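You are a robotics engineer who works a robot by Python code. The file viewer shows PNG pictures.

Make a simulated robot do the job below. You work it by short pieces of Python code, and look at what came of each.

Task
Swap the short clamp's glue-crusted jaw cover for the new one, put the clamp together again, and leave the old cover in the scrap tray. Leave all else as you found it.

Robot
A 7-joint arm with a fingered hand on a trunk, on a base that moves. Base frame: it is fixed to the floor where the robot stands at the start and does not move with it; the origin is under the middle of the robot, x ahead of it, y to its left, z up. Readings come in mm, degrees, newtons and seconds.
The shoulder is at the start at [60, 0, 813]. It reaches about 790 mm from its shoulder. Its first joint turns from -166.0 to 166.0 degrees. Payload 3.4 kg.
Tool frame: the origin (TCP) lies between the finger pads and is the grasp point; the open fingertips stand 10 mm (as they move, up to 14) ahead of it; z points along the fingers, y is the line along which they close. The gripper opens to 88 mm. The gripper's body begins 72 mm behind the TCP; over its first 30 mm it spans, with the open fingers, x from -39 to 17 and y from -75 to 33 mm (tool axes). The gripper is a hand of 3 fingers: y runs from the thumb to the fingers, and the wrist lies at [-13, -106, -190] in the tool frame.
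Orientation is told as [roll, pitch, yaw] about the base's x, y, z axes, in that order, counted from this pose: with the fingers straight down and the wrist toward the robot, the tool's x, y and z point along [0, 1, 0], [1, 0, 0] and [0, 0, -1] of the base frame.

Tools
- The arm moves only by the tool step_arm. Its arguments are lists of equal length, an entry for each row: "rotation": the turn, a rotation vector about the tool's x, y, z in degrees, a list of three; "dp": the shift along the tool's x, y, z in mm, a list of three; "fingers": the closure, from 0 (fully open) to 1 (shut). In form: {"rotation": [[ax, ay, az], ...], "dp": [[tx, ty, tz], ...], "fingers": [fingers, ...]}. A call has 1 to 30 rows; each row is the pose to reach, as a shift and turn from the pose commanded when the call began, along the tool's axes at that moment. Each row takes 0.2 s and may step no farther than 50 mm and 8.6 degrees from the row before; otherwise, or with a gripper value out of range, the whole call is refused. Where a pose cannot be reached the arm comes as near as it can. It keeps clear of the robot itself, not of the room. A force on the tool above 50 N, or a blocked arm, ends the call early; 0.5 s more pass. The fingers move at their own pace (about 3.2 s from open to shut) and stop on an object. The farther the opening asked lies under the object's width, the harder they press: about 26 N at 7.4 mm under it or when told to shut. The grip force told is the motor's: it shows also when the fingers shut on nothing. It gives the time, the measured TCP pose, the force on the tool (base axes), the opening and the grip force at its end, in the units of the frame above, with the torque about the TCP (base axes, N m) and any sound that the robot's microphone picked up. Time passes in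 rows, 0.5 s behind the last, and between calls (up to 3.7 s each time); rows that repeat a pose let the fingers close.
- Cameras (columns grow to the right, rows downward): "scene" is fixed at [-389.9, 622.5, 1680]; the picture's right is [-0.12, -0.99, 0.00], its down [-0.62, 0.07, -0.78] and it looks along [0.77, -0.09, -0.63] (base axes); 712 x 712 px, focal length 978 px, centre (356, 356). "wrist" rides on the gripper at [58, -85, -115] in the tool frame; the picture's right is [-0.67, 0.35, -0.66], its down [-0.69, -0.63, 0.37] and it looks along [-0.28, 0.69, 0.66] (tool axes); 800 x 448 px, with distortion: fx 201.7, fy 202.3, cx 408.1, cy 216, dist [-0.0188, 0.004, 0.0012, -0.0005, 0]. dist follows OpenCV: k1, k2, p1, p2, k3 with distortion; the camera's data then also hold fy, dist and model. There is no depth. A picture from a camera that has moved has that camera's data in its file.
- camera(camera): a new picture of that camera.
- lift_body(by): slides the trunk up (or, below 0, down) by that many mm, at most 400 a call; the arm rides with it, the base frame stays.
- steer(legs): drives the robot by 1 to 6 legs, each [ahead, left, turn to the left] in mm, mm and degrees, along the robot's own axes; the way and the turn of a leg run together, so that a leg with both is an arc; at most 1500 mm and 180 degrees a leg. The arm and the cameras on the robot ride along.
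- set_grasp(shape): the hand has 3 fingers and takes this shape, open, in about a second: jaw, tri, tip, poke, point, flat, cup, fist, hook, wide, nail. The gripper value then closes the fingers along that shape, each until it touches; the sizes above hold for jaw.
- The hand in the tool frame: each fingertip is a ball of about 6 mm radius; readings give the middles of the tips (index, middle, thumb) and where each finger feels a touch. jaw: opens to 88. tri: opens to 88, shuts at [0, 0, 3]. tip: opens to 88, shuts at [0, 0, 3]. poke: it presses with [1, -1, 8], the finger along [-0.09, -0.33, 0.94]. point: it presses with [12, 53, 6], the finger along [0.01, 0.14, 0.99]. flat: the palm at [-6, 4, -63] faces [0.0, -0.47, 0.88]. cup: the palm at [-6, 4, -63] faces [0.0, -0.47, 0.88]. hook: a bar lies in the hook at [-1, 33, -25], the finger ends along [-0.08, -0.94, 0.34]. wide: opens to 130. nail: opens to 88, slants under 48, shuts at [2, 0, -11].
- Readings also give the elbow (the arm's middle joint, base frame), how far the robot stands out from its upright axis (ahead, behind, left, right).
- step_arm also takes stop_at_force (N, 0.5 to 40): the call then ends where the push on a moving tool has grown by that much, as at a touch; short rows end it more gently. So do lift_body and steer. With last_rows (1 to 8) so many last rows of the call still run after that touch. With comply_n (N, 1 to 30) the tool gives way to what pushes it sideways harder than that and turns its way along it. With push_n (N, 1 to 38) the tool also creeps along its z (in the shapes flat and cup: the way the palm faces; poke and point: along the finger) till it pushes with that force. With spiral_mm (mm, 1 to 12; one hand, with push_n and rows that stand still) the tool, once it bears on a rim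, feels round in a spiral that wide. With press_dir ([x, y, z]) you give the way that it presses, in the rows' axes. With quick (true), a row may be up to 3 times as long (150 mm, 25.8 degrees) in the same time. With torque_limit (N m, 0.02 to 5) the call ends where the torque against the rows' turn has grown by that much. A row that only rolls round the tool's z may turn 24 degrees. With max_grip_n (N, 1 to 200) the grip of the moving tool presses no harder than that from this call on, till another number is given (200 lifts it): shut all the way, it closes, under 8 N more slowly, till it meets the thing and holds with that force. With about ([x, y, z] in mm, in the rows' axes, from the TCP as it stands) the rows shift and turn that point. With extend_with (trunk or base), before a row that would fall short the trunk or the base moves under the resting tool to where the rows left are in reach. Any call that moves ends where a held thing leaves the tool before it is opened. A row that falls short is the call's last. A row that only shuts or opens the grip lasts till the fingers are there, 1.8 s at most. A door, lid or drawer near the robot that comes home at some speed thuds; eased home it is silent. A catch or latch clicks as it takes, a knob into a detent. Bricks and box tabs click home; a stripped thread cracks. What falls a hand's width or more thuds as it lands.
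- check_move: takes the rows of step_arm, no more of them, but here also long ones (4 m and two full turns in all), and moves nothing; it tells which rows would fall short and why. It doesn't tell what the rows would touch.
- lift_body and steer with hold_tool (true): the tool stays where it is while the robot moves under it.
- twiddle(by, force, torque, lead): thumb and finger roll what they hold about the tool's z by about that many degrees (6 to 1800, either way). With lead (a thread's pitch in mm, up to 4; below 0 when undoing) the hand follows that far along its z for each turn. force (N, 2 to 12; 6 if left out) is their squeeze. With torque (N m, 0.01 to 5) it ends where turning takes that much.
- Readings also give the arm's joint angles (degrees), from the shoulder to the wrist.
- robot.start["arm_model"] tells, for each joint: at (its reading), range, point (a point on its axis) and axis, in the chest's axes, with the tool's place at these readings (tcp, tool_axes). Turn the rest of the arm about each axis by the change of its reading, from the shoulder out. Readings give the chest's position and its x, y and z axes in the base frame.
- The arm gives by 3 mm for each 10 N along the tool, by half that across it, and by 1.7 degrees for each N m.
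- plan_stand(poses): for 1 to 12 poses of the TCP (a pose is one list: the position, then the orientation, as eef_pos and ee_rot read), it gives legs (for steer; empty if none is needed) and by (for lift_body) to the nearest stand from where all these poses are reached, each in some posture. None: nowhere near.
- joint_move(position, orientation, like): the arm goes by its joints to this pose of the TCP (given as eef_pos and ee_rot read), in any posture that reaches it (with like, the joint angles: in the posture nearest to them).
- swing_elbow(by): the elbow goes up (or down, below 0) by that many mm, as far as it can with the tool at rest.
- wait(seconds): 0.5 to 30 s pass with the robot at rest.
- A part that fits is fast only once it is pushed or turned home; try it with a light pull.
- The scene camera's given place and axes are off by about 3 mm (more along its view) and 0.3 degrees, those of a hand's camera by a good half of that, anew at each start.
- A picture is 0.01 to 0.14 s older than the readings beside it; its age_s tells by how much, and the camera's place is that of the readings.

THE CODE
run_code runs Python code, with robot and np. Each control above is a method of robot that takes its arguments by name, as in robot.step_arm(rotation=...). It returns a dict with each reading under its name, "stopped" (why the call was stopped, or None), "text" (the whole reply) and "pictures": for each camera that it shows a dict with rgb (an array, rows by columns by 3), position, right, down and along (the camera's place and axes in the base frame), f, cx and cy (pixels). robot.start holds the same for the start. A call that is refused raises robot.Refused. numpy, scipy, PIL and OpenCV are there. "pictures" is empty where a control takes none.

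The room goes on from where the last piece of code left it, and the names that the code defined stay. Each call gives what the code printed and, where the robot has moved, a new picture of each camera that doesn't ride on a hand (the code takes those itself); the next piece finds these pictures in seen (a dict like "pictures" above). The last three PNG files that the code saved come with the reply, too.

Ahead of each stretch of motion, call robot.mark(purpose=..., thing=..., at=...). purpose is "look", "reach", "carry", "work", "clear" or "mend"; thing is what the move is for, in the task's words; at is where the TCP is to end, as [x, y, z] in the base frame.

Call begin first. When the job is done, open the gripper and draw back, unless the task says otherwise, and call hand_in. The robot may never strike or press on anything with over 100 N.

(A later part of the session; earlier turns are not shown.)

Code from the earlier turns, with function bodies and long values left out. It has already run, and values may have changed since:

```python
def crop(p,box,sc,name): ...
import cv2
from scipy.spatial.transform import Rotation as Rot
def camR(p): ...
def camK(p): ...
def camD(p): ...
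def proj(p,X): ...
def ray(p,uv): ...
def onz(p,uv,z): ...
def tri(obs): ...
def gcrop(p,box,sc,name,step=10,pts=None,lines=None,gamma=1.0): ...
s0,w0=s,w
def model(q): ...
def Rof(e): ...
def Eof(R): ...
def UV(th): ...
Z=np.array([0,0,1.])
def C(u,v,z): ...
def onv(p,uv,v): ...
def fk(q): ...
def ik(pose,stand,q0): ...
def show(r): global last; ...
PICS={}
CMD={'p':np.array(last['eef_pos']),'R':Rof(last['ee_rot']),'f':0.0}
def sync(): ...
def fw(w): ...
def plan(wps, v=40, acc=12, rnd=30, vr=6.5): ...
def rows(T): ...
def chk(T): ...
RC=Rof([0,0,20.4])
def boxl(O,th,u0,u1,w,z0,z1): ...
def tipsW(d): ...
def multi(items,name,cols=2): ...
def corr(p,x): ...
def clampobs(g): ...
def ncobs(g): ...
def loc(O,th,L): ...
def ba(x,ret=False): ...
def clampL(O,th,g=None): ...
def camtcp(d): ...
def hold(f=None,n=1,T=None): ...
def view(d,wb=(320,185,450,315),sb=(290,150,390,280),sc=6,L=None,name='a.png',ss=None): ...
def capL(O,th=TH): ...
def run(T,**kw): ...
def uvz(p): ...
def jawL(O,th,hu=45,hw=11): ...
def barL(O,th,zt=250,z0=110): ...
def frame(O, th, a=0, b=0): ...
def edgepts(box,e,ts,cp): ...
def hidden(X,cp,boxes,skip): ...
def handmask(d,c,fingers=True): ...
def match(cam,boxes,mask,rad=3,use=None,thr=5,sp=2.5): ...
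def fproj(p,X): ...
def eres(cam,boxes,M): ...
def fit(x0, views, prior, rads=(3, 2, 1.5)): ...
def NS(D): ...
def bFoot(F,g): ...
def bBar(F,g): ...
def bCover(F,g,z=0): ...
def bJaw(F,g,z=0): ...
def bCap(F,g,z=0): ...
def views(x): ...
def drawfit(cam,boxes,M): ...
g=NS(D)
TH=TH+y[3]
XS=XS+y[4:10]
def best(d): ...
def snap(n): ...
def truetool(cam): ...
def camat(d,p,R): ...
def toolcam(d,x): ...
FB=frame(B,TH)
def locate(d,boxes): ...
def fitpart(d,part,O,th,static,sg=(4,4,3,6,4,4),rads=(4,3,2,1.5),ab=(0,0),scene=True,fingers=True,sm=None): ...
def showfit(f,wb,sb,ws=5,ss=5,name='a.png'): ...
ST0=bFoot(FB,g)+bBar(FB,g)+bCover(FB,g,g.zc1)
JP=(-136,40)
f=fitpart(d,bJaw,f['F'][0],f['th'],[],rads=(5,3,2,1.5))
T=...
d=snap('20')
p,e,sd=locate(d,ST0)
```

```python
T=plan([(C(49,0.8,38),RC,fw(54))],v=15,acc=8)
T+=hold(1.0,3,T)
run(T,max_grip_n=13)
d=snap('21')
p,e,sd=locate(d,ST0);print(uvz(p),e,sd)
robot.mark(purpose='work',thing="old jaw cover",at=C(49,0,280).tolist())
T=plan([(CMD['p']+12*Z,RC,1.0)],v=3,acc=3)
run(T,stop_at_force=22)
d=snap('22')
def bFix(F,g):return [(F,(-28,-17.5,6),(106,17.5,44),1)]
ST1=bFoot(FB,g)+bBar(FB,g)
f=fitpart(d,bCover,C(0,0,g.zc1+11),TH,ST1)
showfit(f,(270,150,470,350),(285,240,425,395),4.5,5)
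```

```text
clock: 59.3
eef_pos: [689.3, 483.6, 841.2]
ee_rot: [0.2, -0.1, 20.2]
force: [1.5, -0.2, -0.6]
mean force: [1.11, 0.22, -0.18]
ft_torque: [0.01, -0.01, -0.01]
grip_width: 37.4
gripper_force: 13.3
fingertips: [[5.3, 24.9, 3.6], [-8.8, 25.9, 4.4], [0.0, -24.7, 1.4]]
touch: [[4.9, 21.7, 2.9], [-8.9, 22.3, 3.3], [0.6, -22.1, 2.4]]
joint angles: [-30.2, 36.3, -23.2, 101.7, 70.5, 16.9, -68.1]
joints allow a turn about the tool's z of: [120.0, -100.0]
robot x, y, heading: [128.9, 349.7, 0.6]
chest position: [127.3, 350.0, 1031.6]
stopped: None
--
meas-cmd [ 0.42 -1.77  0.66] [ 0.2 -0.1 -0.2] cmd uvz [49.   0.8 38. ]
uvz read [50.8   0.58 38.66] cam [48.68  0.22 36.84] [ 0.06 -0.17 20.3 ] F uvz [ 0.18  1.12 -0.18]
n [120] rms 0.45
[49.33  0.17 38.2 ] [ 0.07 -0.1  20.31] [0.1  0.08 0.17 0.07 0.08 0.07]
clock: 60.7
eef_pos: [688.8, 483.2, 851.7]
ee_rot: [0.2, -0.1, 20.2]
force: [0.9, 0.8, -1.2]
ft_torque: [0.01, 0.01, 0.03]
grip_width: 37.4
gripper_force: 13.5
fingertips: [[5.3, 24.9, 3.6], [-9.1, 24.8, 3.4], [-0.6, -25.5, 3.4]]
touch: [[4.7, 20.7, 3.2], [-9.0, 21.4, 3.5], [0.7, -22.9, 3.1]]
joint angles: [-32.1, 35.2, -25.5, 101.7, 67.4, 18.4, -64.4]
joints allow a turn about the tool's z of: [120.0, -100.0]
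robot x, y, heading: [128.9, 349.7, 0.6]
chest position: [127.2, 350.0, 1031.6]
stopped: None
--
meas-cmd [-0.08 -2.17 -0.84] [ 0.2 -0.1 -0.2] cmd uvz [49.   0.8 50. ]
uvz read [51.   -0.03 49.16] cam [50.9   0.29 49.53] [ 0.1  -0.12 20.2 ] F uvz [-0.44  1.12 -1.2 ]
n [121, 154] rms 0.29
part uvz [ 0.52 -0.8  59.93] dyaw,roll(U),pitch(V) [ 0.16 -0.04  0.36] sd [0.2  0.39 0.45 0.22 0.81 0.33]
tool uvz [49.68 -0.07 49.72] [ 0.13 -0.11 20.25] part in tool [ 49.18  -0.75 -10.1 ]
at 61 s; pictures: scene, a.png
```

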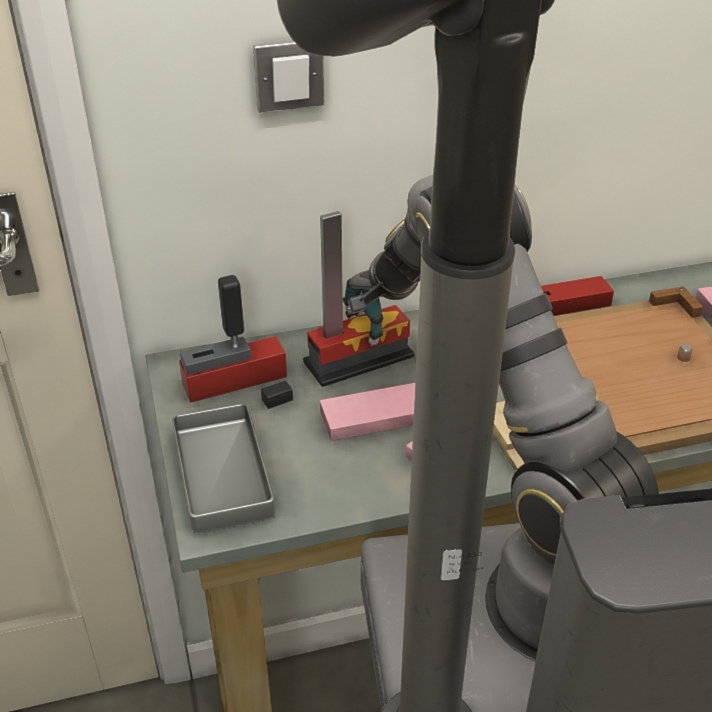

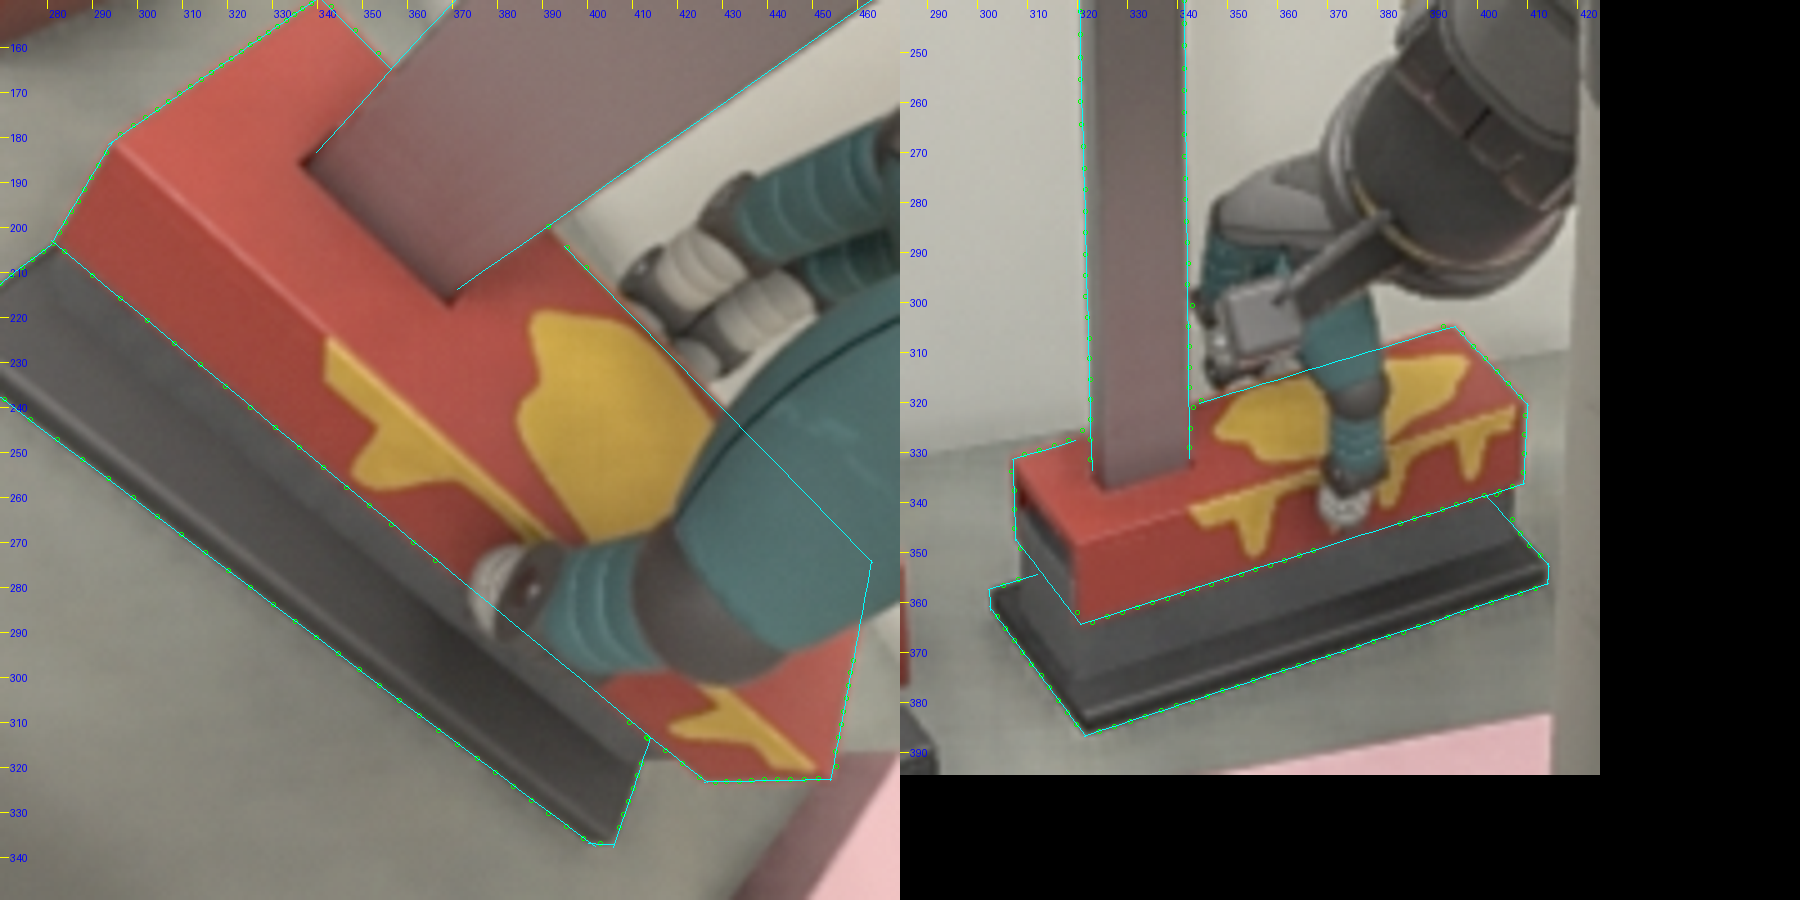

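```python
T=plan([(C(48.3,1.2,282),RC,1.0)],v=15,acc=4)
assert 'every row is in reach' in robot.check_move(**rows(T))['text']
run(T)
d=snap('23')
f=fitpart(d,bCover,C(0,0,292),TH,ST1)
showfit(f,(230,140,470,380),(285,130,425,395),4,3.6)
for uvs,uvw in (((244.5,404),(329,213)),((172.5,417),(212,71))): print(tri([(corr(s0,XS),uvs),(PICS['7']['wc'],uvw)]))
gcrop(d['s'],(295,290,425,395),7,'b.png',gamma=.7)
```

```text
clock: 65.1
eef_pos: [687.8, 484.8, 1084.3]
ee_rot: [0.2, -0.1, 20.2]
force: [-0.3, 0.8, -0.5]
ft_torque: [0.01, -0.01, -0.02]
grip_width: 37.6
gripper_force: 12.4
fingertips: [[5.3, 24.9, 3.6], [-9.1, 24.8, 3.4], [0.2, -26.1, 2.3]]
touch: [[5.3, 20.4, 2.3], [-9.4, 20.8, 3.4], [0.4, -21.9, 2.6]]
joint angles: [-50.8, 22.2, -52.2, 80.7, 33.2, 51.2, -26.5]
joints allow a turn about the tool's z of: [90.0, -70.0]
robot x, y, heading: [128.9, 349.7, 0.6]
chest position: [127.0, 349.9, 1031.7]
stopped: None
--
meas-cmd [-1.22 -1.36 -0.24] [ 0.2 -0.1 -0.2] cmd uvz [ 48.3   1.2 282. ]
uvz read [ 49.16  -0.41 281.76] cam [ 49.66  -0.38 281.65] [ 0.04 -0.16 20.25] F uvz [-0.85 -0.   -0.5 ]
n [206, 163] rms 0.33
part uvz [ -0.3   -0.74 291.69] dyaw,roll(U),pitch(V) [ 0.43  0.23 -0.51] sd [0.21 0.41 0.33 0.19 0.62 0.24]
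tool uvz [ 48.79   0.16 281.95] [ 0.02 -0.12 20.25] part in tool [49.1  -0.91 -9.72]
(array([572.62, 657.73, 833.7 ]), [array([-0.6, -0.2]), array([0.2, 1.6])])
(array([559.59, 749.27, 831.02]), [array([0.4, 0.6]), array([ 1. , -1.6])])
at 65 s; pictures: scene, a.png, b.png
```

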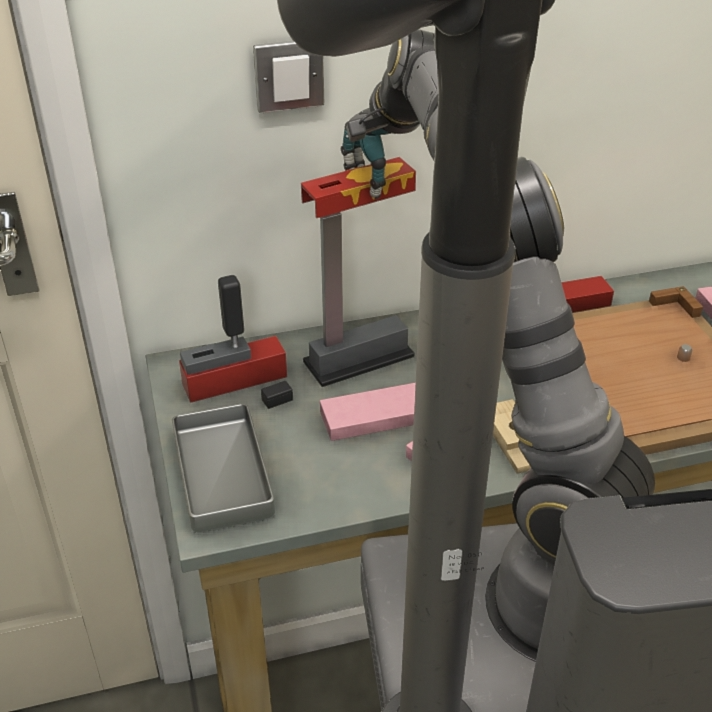

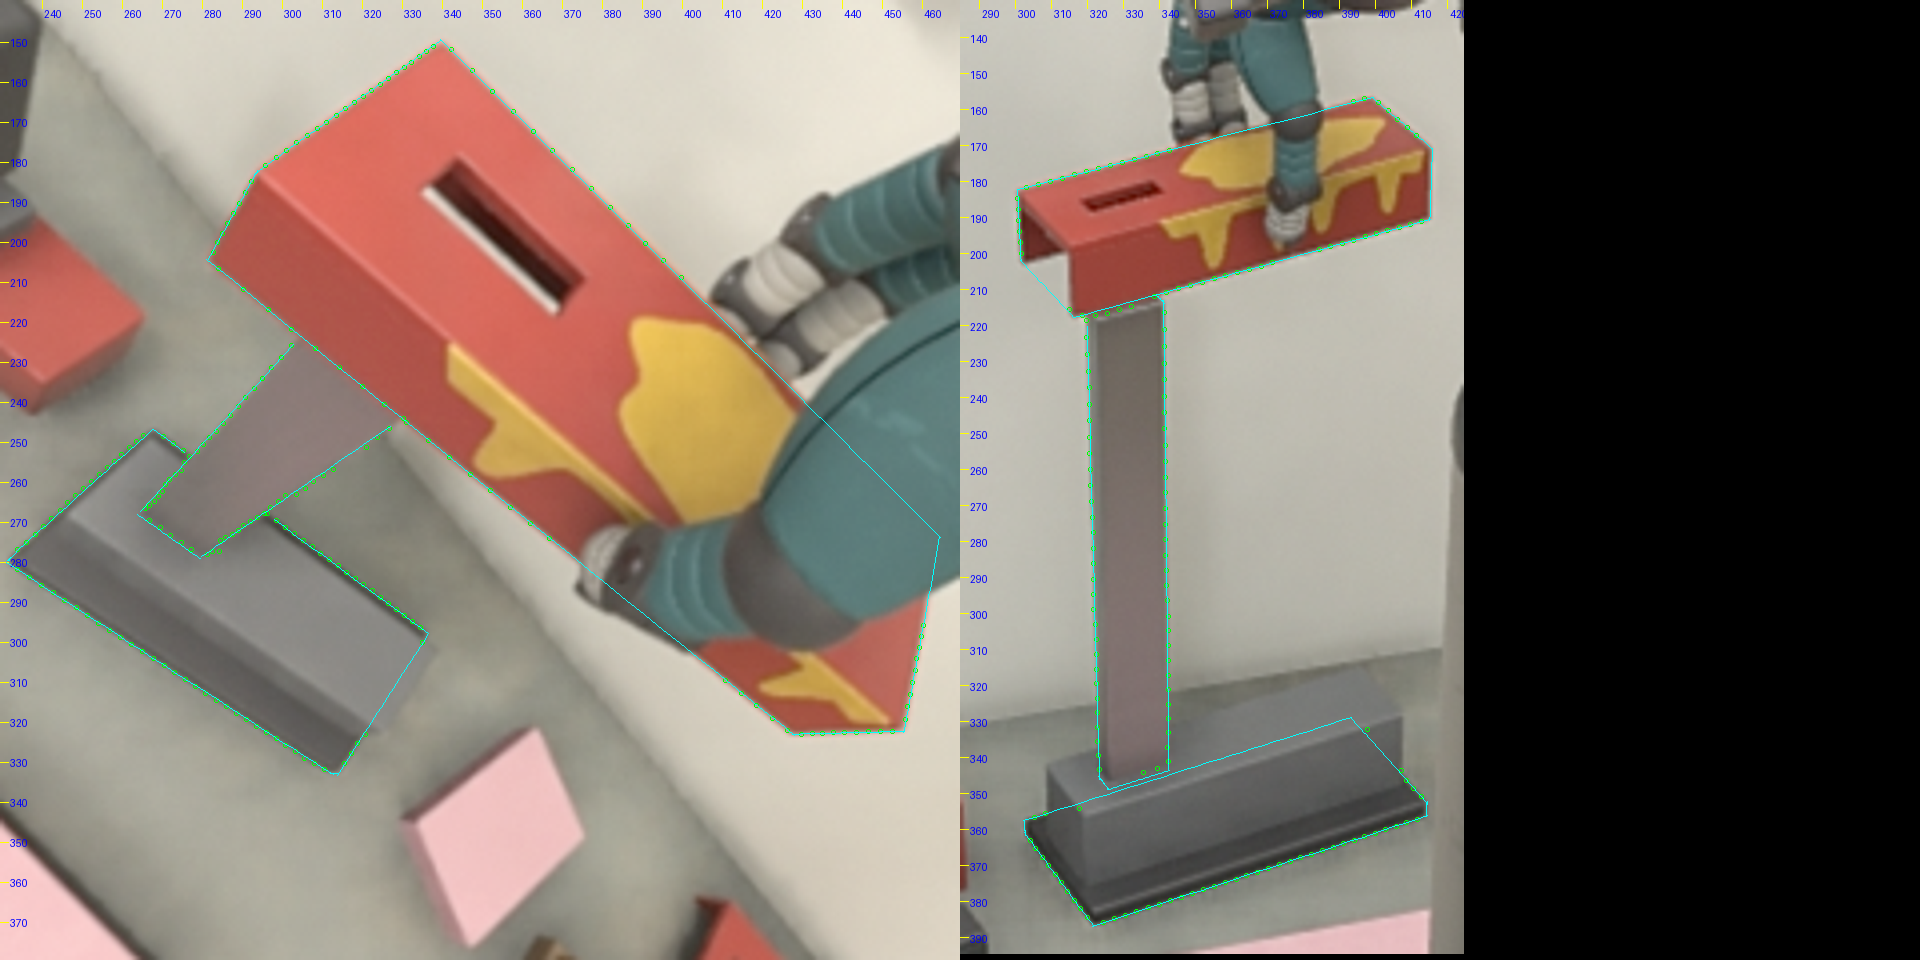

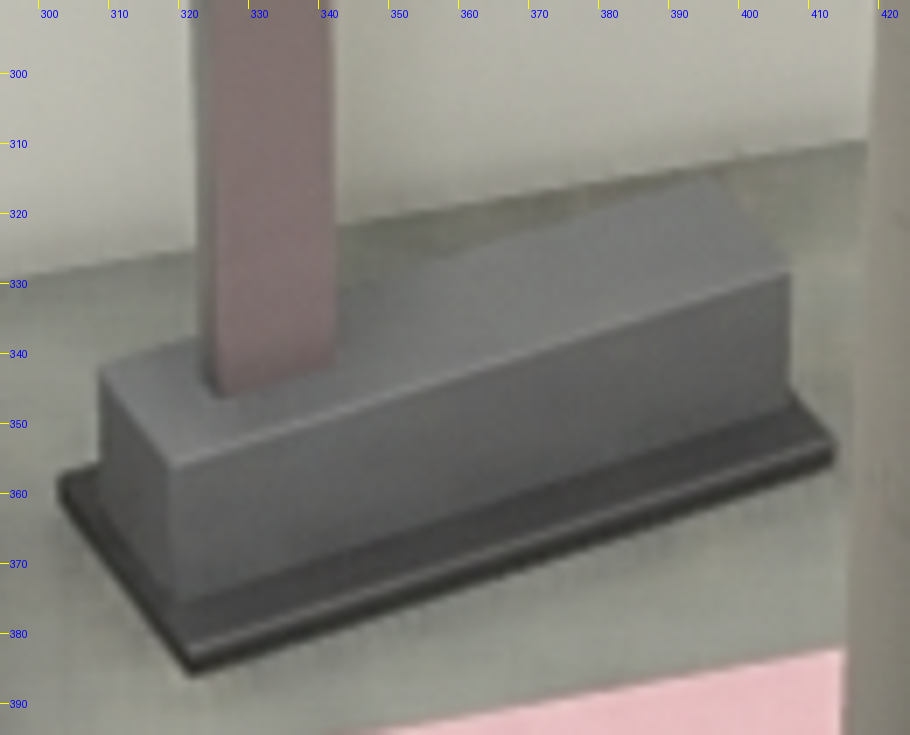

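```python
RT=Rof([0,0,98.4]);TP=np.array([487.5,692.5,0])
robot.mark(purpose='carry',thing="old jaw cover",at=(TP+822*Z).tolist())
T=plan([([600,545,1084],Rof([0,0,45]),1.0),(TP+905*Z,RT,1.0),(TP+838*Z,RT,1.0)],v=38,acc=9,rnd=[45,30])
chk(T)
assert 'every row is in reach' in robot.check_move(**rows(T))['text']
run(T)
d=snap('24')
gcrop(d['w'],(0,0,800,448),1.6,'a.png',step=50)
```

```text
18 every row is in reach
fingertips at the last pose, as now bent (base frame): [[479.0, 715.0, 835.0], [493.0, 717.0, 835.0], [491.0, 665.0, 836.0]]
clock: 69.2
eef_pos: [486.7, 690.8, 838.3]
ee_rot: [0.3, 0.2, 98.1]
force: [-0.7, 0.1, 0.2]
ft_torque: [0.0, -0.01, 0.01]
grip_width: 37.3
gripper_force: 13.4
fingertips: [[3.8, 25.1, 2.9], [-9.1, 24.8, 3.4], [0.2, -26.1, 2.3]]
touch: [[5.5, 20.6, 3.1], [-8.3, 21.0, 2.6], [0.6, -21.5, 2.5]]
joint angles: [-55.2, 35.1, -23.6, 104.6, 71.1, 47.9, -113.3]
joints allow a turn about the tool's z of: [360.0, -120.0]
robot x, y, heading: [128.9, 349.7, 0.6]
chest position: [126.9, 350.3, 1032.0]
stopped: None
--
meas-cmd [-0.8 -1.7  0.3] [ 0.3  0.2 -0.3] cmd uvz [-215.12 -116.25   35.46]
uvz read [-213.8  -117.59   35.76] cam [-213.76 -118.06   35.99] [ 0.17  0.2  98.16] F uvz [-0.34 -0.62  0.2 ]
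at 69 s; pictures: scene, a.png
```

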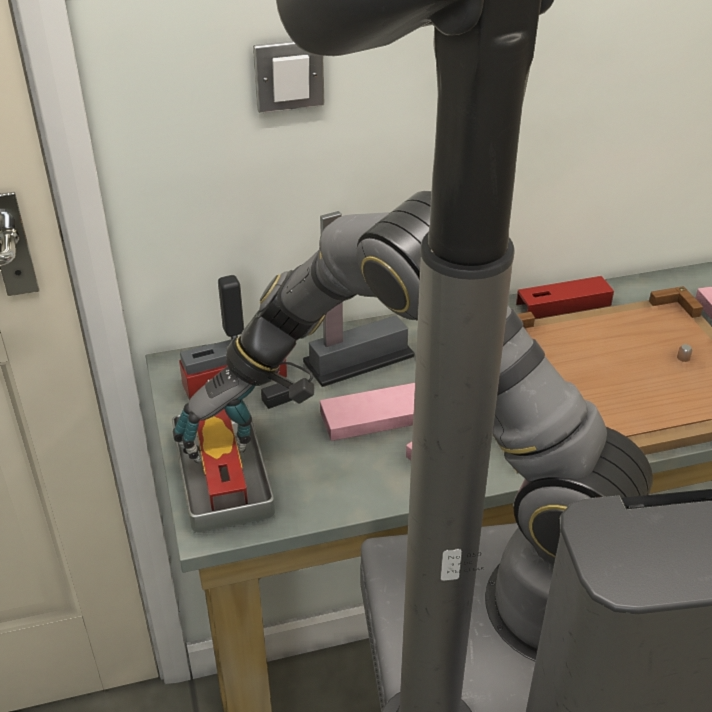

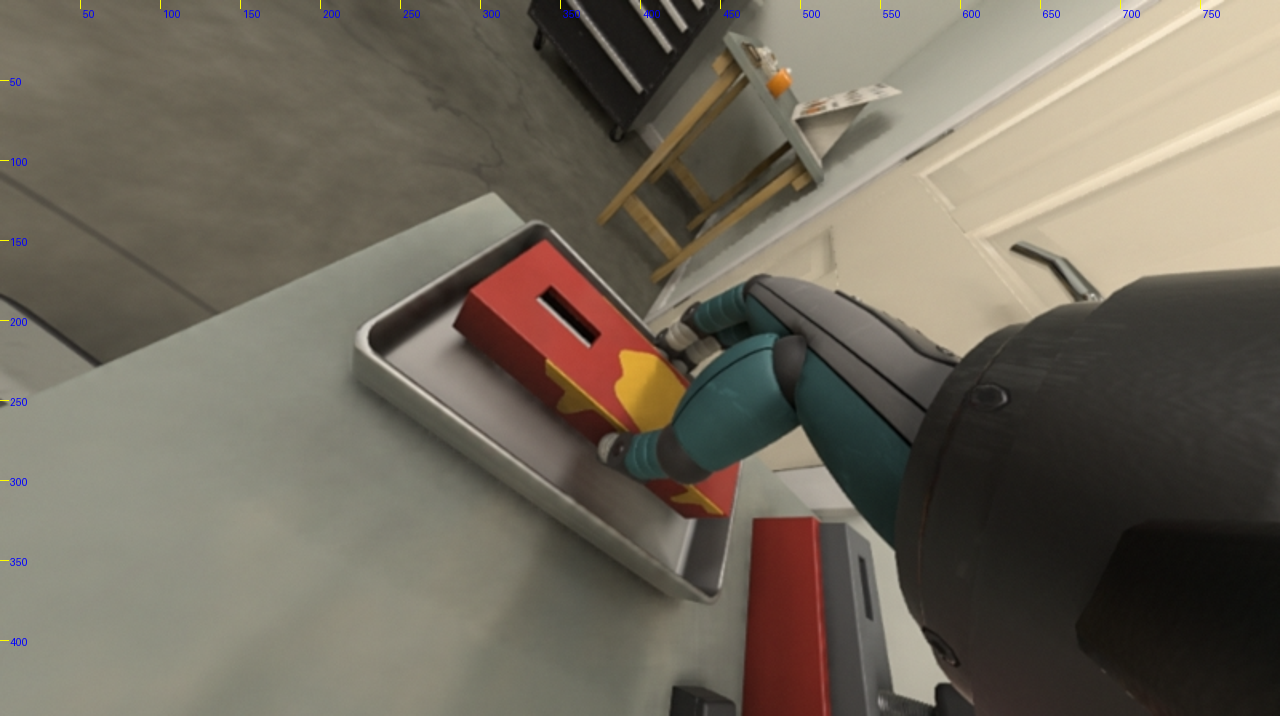

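```python
T=[(TP+z*Z,RT,1.0) for z in (834,829,826,824.5,823,821.5,820,818.5,817)]
run(T,stop_at_force=2.5)
d=snap('25')
robot.mark(purpose='clear',thing="old jaw cover",at=(TP+875*Z).tolist())
T=hold(fw(52),1);CMD['f']=fw(52)
T+=plan([(TP+875*Z,RT,fw(52))],v=28,acc=10)
run(T)
d=snap('26')
R=Rof(d['e']);gl=[proj(d['sc'],[d['p']+R@np.array([0,yy,zz]) for zz in (10,-110)]) for yy in (30,40,50)]+[proj(d['sc'],[d['p']+R@np.array([0,yy,zz]) for yy in (-50,60)]) for zz in (0,-20,-40,-60)]
multi([(d['s'],(150,330,290,530),5,dict(lines=gl)),(PICS['23']['w'],(370,330,500,448),6,dict(gamma=.8))],'a.png')
sc0=corr(s0,XS)
Wp=[onz(sc0,uv,801) for uv in [(145.3,354),(295,329.5),(425,308.5),(505,295),(625,275.5)]];print(Wp)
def vw(x):
    F=frame([x[0],x[1],x[2]],x[3]);bx=bCover(F,g);ms=np.zeros((712,712),np.uint8);cv2.fillPoly(ms,[np.array([[517,303],[527,307],[612,300],[612,330],[510,330]])],1)
    return [(sc0,bx,ms,None)]+[(PICS[k]['wc'],bx,handmask(PICS[k],'w'),None) for k in ('3','4','10','23','15')]
x0=np.array([771.5,206.2,830,-81.57]);xn,sd,Ms=fit(x0,vw,lambda x:(x-x0)/[5,5,1.5,3]);print(xn,sd)
Un,Vn=UV(xn[3]);print('wall dist',[(w-xn[:3])@Vn for w in Wp],'switch screws',(np.array([760.69,600.66,0])-xn[:3])@Vn)
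```

```text
clock: 71.2
eef_pos: [486.3, 691.7, 822.9]
ee_rot: [0.3, 0.2, 98.1]
force: [0.2, 1.2, 0.5]
ft_torque: [0.01, -0.01, -0.02]
grip_width: 37.5
gripper_force: 12.9
fingertips: [[3.3, 23.9, 3.5], [-9.1, 24.8, 3.4], [0.2, -26.1, 2.3]]
touch: [[3.6, 21.4, 3.9], [-9.4, 20.8, 3.2], [-0.4, -21.4, 2.2]]
joint angles: [-54.0, 37.2, -22.3, 104.2, 72.9, 47.1, -115.6]
joints allow a turn about the tool's z of: [360.0, -120.0]
robot x, y, heading: [128.9, 349.7, 0.6]
chest position: [126.8, 350.3, 1032.0]
stopped in row 8: the force on the tool changed by as much as was asked; the commanded pose now lies on the row's line, as far along as the tool got
stopped: stopped in row 8: the force on the tool changed by as much as was asked; the commanded pose now lies on the row's line, as far along as the tool got
--
meas-cmd [-1.2 -0.8  0. ] [ 0.3  0.2 -0.3] cmd uvz [-215.12 -116.25   20.36]
uvz read [-214.78 -117.66   20.36] cam [-213.13 -116.56   19.47] [ 0.32  0.18 98.2 ] F uvz [-1.06  0.6   0.5 ]
clock: 73.8
eef_pos: [487.4, 689.7, 876.2]
ee_rot: [0.2, 0.2, 98.1]
force: [-0.8, -0.4, -1.3]
ft_torque: [-0.01, 0.0, 0.04]
grip_width: 51.6
gripper_force: 0.1
fingertips: [[5.6, 31.8, 3.5], [-8.5, 32.2, 2.9], [0.0, -33.3, 2.1]]
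joint angles: [-56.1, 29.9, -24.8, 104.1, 65.0, 49.9, -106.8]
joints allow a turn about the tool's z of: [70.0, -120.0]
robot x, y, heading: [128.9, 349.7, 0.6]
chest position: [126.8, 350.2, 1032.0]
stopped: None
--
meas-cmd [-0.1 -2.8  1.2] [ 0.2  0.2 -0.3] cmd uvz [-215.12 -116.25   72.46]
uvz read [-212.53 -117.32   73.66] cam [-212.51 -118.01   72.73] [ 0.22  0.2  98.12] F uvz [ 0.1  -0.89 -1.3 ]
[array([734.38, 796.6 , 801.  ]), array([766.8 , 578.64, 801.  ]), array([795.99, 377.83, 801.  ]), array([816.29, 248.16, 801.  ]), array([846.14,  45.1 , 801.  ])]
n [42, 47, 59, 63, 62, 51] rms 0.4
[771.54 206.42 831.11 -81.53] [0.26 0.36 0.33 0.15]
wall dist [np.float64(50.14380736048205), np.float64(50.11794790475691), np.float64(49.415960152142745), np.float64(50.40736451286125), np.float64(50.03402937817053)] switch screws 47.3177275455732
at 74 s; pictures: scene, a.png
```

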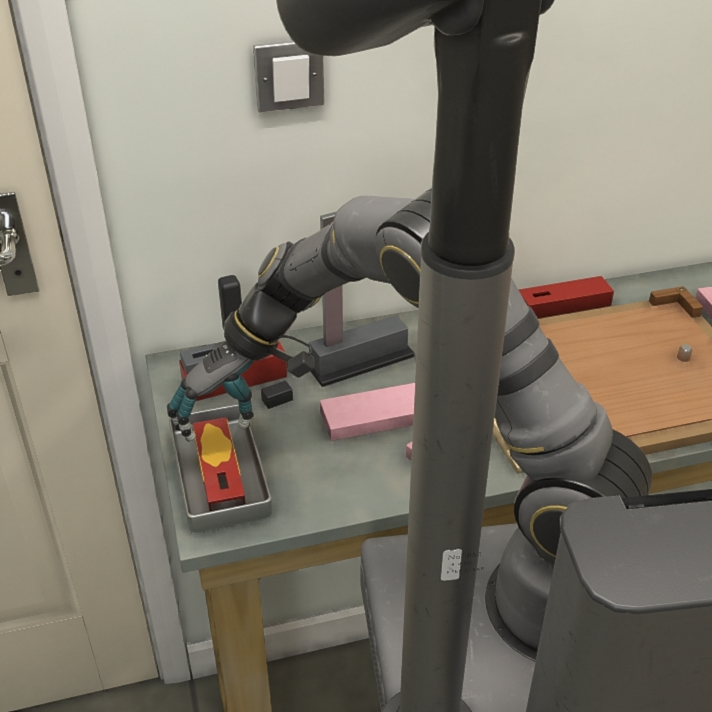

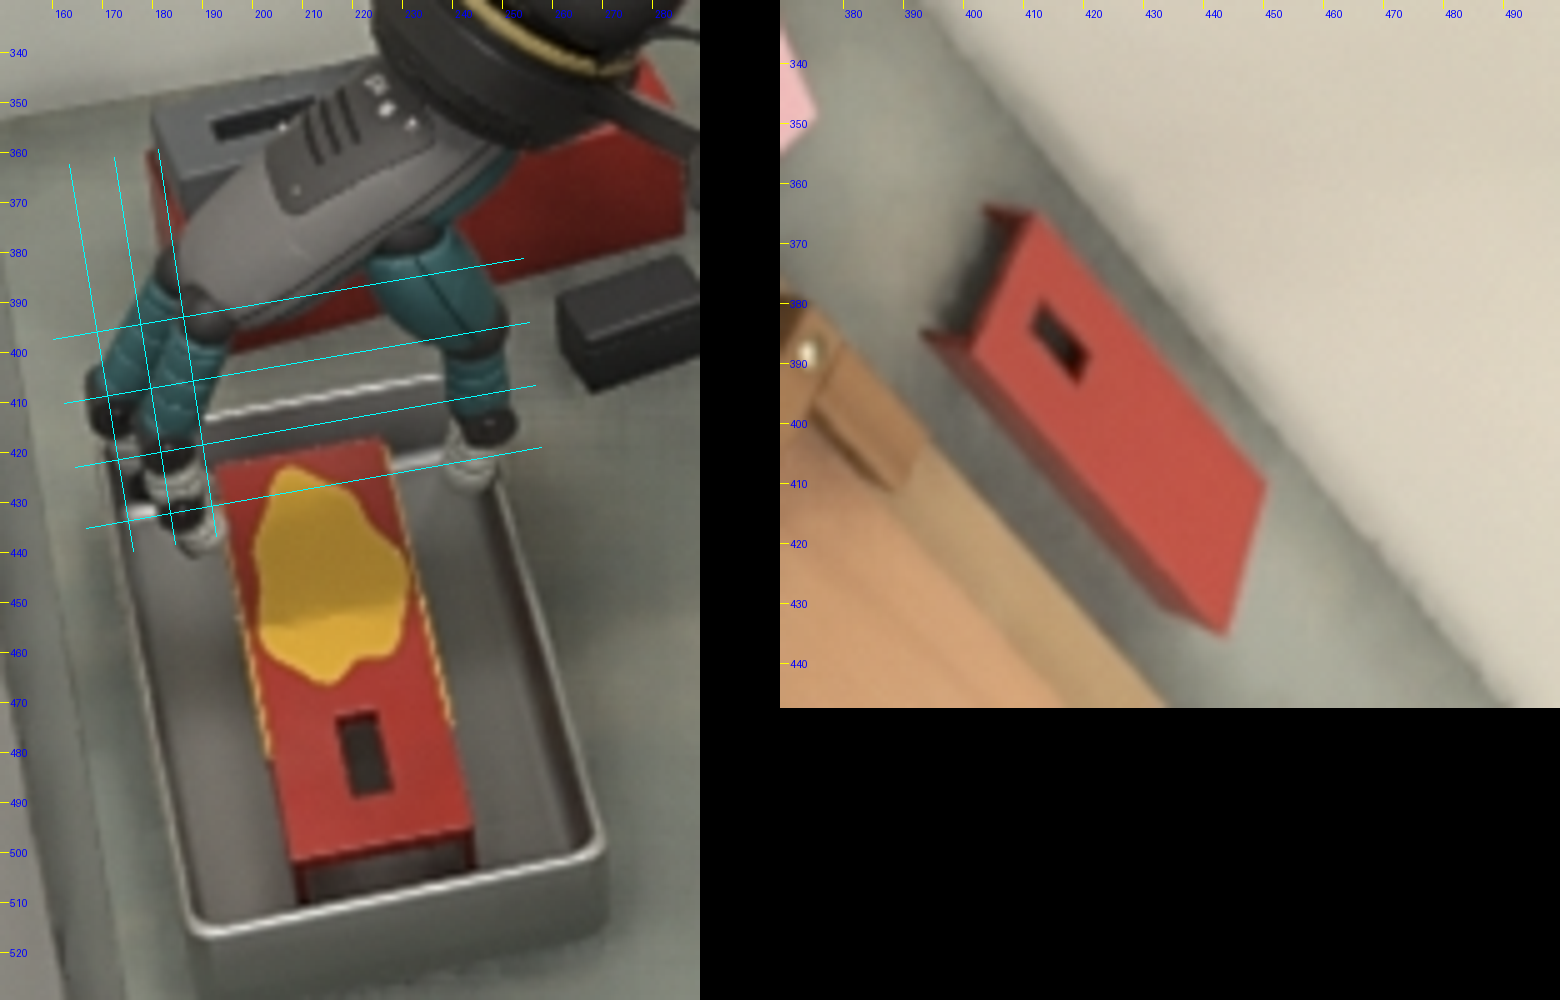

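```python
NO=xn[:3].copy();NT=xn[3]
def nuv(X): q=np.array(X)-NO;return np.array([q@Un,q@Vn,X[2]])
w23=PICS['23']['wc']
for z in (812,816,820,824):
    print(z,[nuv(onz(sc0,uv,z))[:2] for uv in ((536,318.5),(624,304))],[nuv(onz(w23,uv,z))[:2] for uv in ((394.5,403),(433,447))],[nuv(onz(PICS['3']['wc'],uv,z))[:2] for uv in ((425,364.5),(464,414))])
X,e=tri([(sc0,(531,311)),(PICS['3']['wc'],(425.3,362)),(w23,(393.5,402))]);print('corner block',nuv(X),e)
X,e=tri([(sc0,(264.8,79.2)),(PICS['3']['wc'],(504,103.3))]);print('screwL',nuv(X),e)
X,e=tri([(sc0,(314,74)),(PICS['3']['wc'],(531,148.3)),(PICS['15']['wc'],(411.3,180))]);print('screwR',nuv(X),e)
d=PICS['25'];R=Rof(d['e']);gl=[proj(d['sc'],[best(d)+R@np.array([-12,yy,zz]) for zz in (10,-110)]) for yy in (30,40,50)]+[proj(d['sc'],[best(d)+R@np.array([-12,yy,zz]) for yy in (-50,60)]) for zz in (0,-20,-40,-60)]
multi([(d['s'],(160,390,270,490),7,dict(lines=gl,gamma=.7)),(PICS['15']['w'],(340,70,490,220),5,dict(gamma=1.3))],'a.png')
```

```text
812 [array([-19.84, -32.24]), array([123.67, -33.35])] [array([-15.17, -41.2 ]), array([111.01, -42.6 ])] [array([-13.16, -38.07]), array([161.14, -41.51])]
816 [array([-22.44, -37.09]), array([120.42, -38.2 ])] [array([-18.4, -42.2]), array([106.46, -43.59])] [array([-16.76, -40.03]), array([155.86, -43.45])]
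820 [array([-25.03, -41.93]), array([117.16, -43.04])] [array([-21.63, -43.2 ]), array([101.92, -44.57])] [array([-20.35, -42.  ]), array([150.57, -45.38])]
824 [array([-27.63, -46.78]), array([113.91, -47.88])] [array([-24.86, -44.19]), array([ 97.37, -45.56])] [array([-23.95, -43.96]), array([145.29, -47.31])]
corner block [-38.78 -47.45 839.14] [array([-0.7,  0.6]), array([0.1, 0.3]), array([ 0.6, -0. ])]
screwL [-391.79   47.54 1193.3 ] [array([-0.2,  0.2]), array([0.3, 0.1])]
screwR [-329.48   47.09 1193.53] [array([ 0.1, -0.1]), array([-0. ,  0.4]), array([-0.2, -0.5])]
at 74 s; pictures: a.png
```

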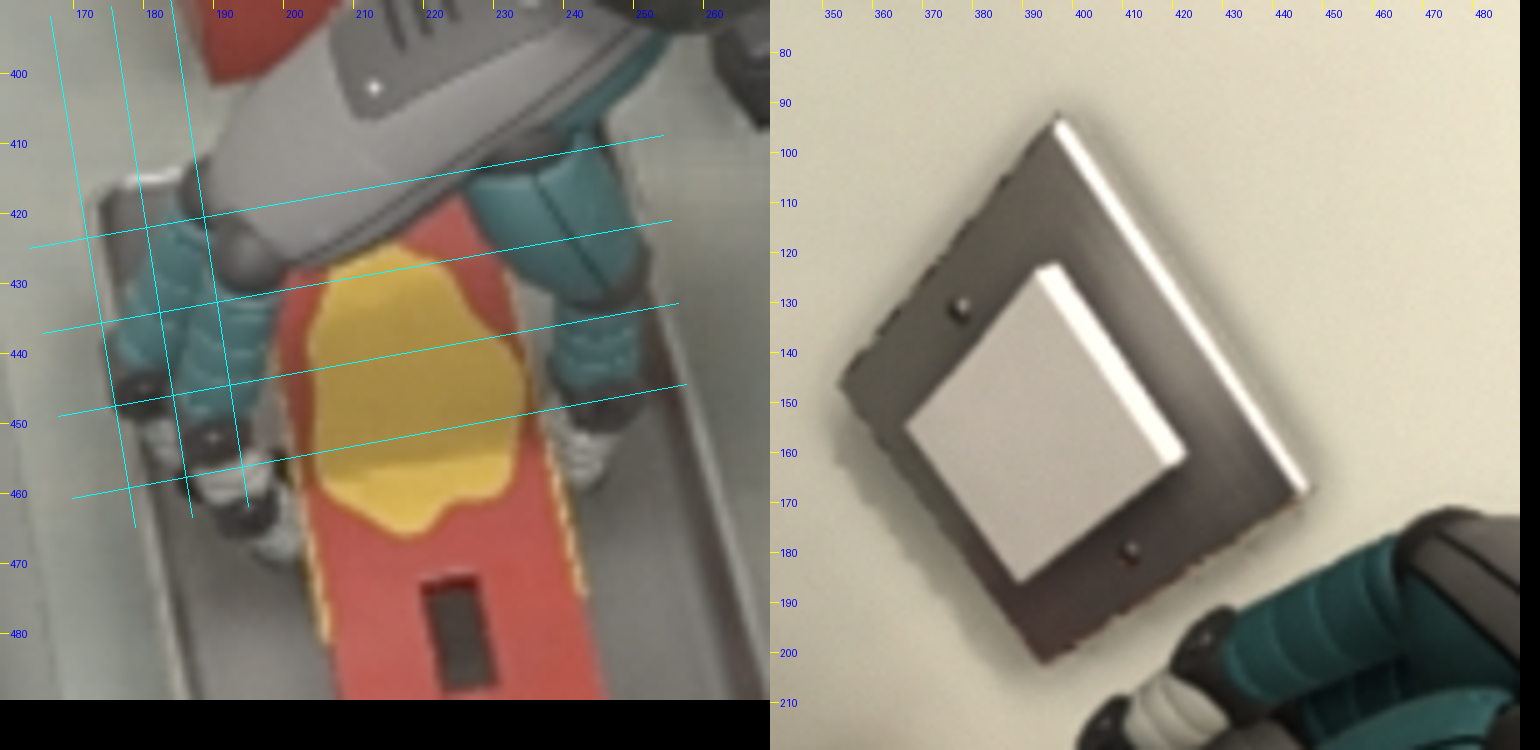

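```python
TILT=Rot.from_rotvec([-6,0,0],degrees=True).as_matrix()
RN=Rof([0,0,NT+90+0.15])@TILT
def N(u,v,z): p=NO+u*Un+v*Vn;p[2]=z;return p
robot.mark(purpose='reach',thing="new jaw cover",at=N(47,-0.5,824).tolist())
T=plan([([500,610,925],Rof([0,0,80]),fw(52)),([620,300,925],Rof([0,0,28]),fw(52)),(N(46,-15,895),RN,fw(52)),(N(46,-4,852),RN,fw(52))],v=46,acc=12,rnd=[40,80,22])
chk(T)
assert 'every row is in reach' in robot.check_move(**rows(T))['text']
run(T)
d=snap('27')
FN=frame(NO,NT)
p,e,sd=locate(d,bCover(FN,g));print(nuv(p),nuv(best(d)),e,sd)
gcrop(d['w'],(200,100,560,448),3.4,'a.png',step=20,lines=drawfit(d['wc'],bCover(FN,g),[])['lines']+[proj(d['wc'],[N(u,v,z) for u in range(-40,140,10)]) for v,z in ((-44,821),(50,801))])
```

```text
20 every row is in reach
fingertips at the last pose, as now bent (base frame): [[804.0, 168.0, 852.0], [806.0, 154.0, 852.0], [741.0, 153.0, 847.0]]
clock: 78.8
eef_pos: [773.2, 159.0, 850.9]
ee_rot: [0.1, -5.9, 8.3]
force: [-0.4, 0.2, -0.1]
ft_torque: [0.02, 0.01, 0.02]
grip_width: 51.6
gripper_force: 0.0
fingertips: [[5.6, 31.8, 3.5], [-8.5, 32.2, 2.9], [0.0, -33.3, 2.1]]
joint angles: [2.7, 61.3, -41.8, 67.3, 87.7, 47.4, -80.9]
joints allow a turn about the tool's z of: [100.0, -30.0]
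robot x, y, heading: [128.9, 349.7, 0.6]
chest position: [126.4, 349.6, 1032.7]
stopped: None
--
meas-cmd [-1.16 -1.34 -1.1 ] [ 0.1   0.1  -0.32] cmd uvz [383.5  -31.75  49.46]
uvz read [384.35 -33.3   48.36] cam [384.26 -34.3   48.93] [ 0.15 -5.95  8.37] F uvz [-0.33 -0.31 -0.1 ]
n [78] rms 0.63
[ 44.99  -7.04 851.81] [ 47.2   -5.84 851.18] [ 0.15 -5.91  8.31] [0.23 0.13 0.31 0.08 0.08 0.07]
at 79 s; pictures: scene, a.png
```

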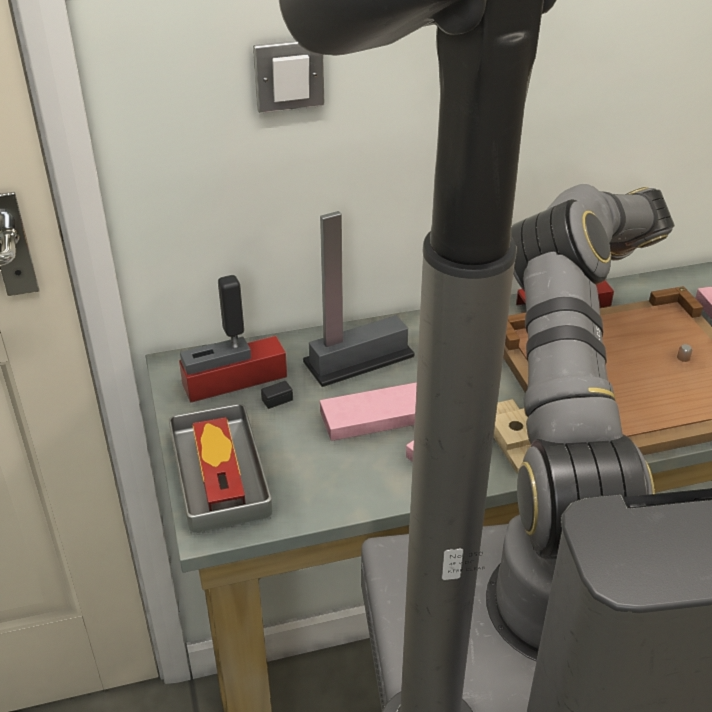

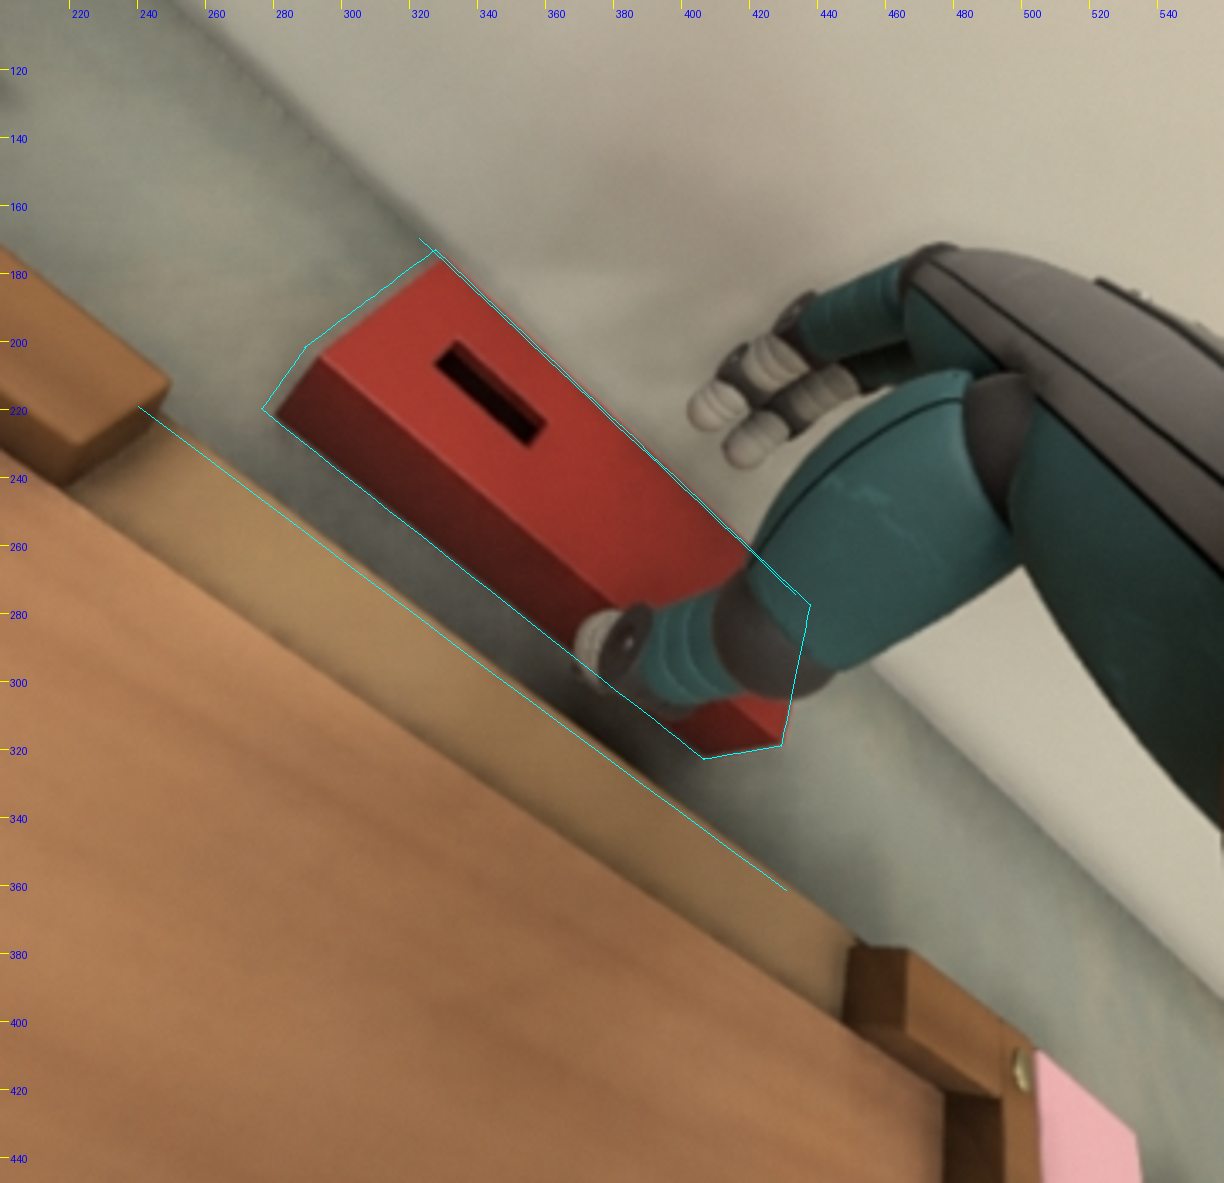

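```python
p0=CMD['p'].copy()
T=[(p0+a*Un+b*Vn+c*Z,RN,fw(52)) for a,b,c in ((.5,2,-3),(1.2,4.3,-7),(1.8,5.5,-11.5),(2,5.8,-16),(2,5.8,-20.5),(2,5.8,-24.5),(2,5.8,-27),(2,5.8,-28))]
r=run(T,stop_at_force=4)
d=snap('28')
p,e,sd=locate(d,bCover(frame(NO+2*Un+1*Vn,NT),g));print(nuv(p)-[2,1,0],nuv(best(d)),e,sd)
gcrop(d['w'],(240,110,520,380),4,'a.png',step=20)
```

```text
clock: 81.0
eef_pos: [778.5, 157.9, 824.2]
ee_rot: [0.0, -5.9, 8.3]
force: [0.5, -1.0, -0.5]
ft_torque: [0.02, 0.0, 0.02]
grip_width: 51.6
gripper_force: 0.0
fingertips: [[5.6, 31.8, 3.5], [-8.5, 32.2, 2.9], [0.0, -33.3, 2.1]]
joint angles: [3.9, 65.8, -41.0, 64.0, 90.4, 46.2, -81.9]
joints allow a turn about the tool's z of: [100.0, -30.0]
robot x, y, heading: [128.9, 349.7, 0.6]
chest position: [126.4, 349.6, 1032.9]
stopped: None
--
meas-cmd [-1.89 -1.31  0.2 ] [-0.    0.1  -0.32] cmd uvz [386.65 -26.48  21.46]
uvz read [387.22 -28.71  21.66] cam [388.35 -28.32  23.4 ] [-0.01 -5.96  8.35] F uvz [ 1.11  0.12 -0.5 ]
n [76] rms 0.39
[ 47.1   -1.3  826.19] [ 49.53   0.04 825.07] [-0.02 -5.92  8.27] [0.15 0.09 0.18 0.07 0.08 0.07]
at 81 s; pictures: scene, a.png
```

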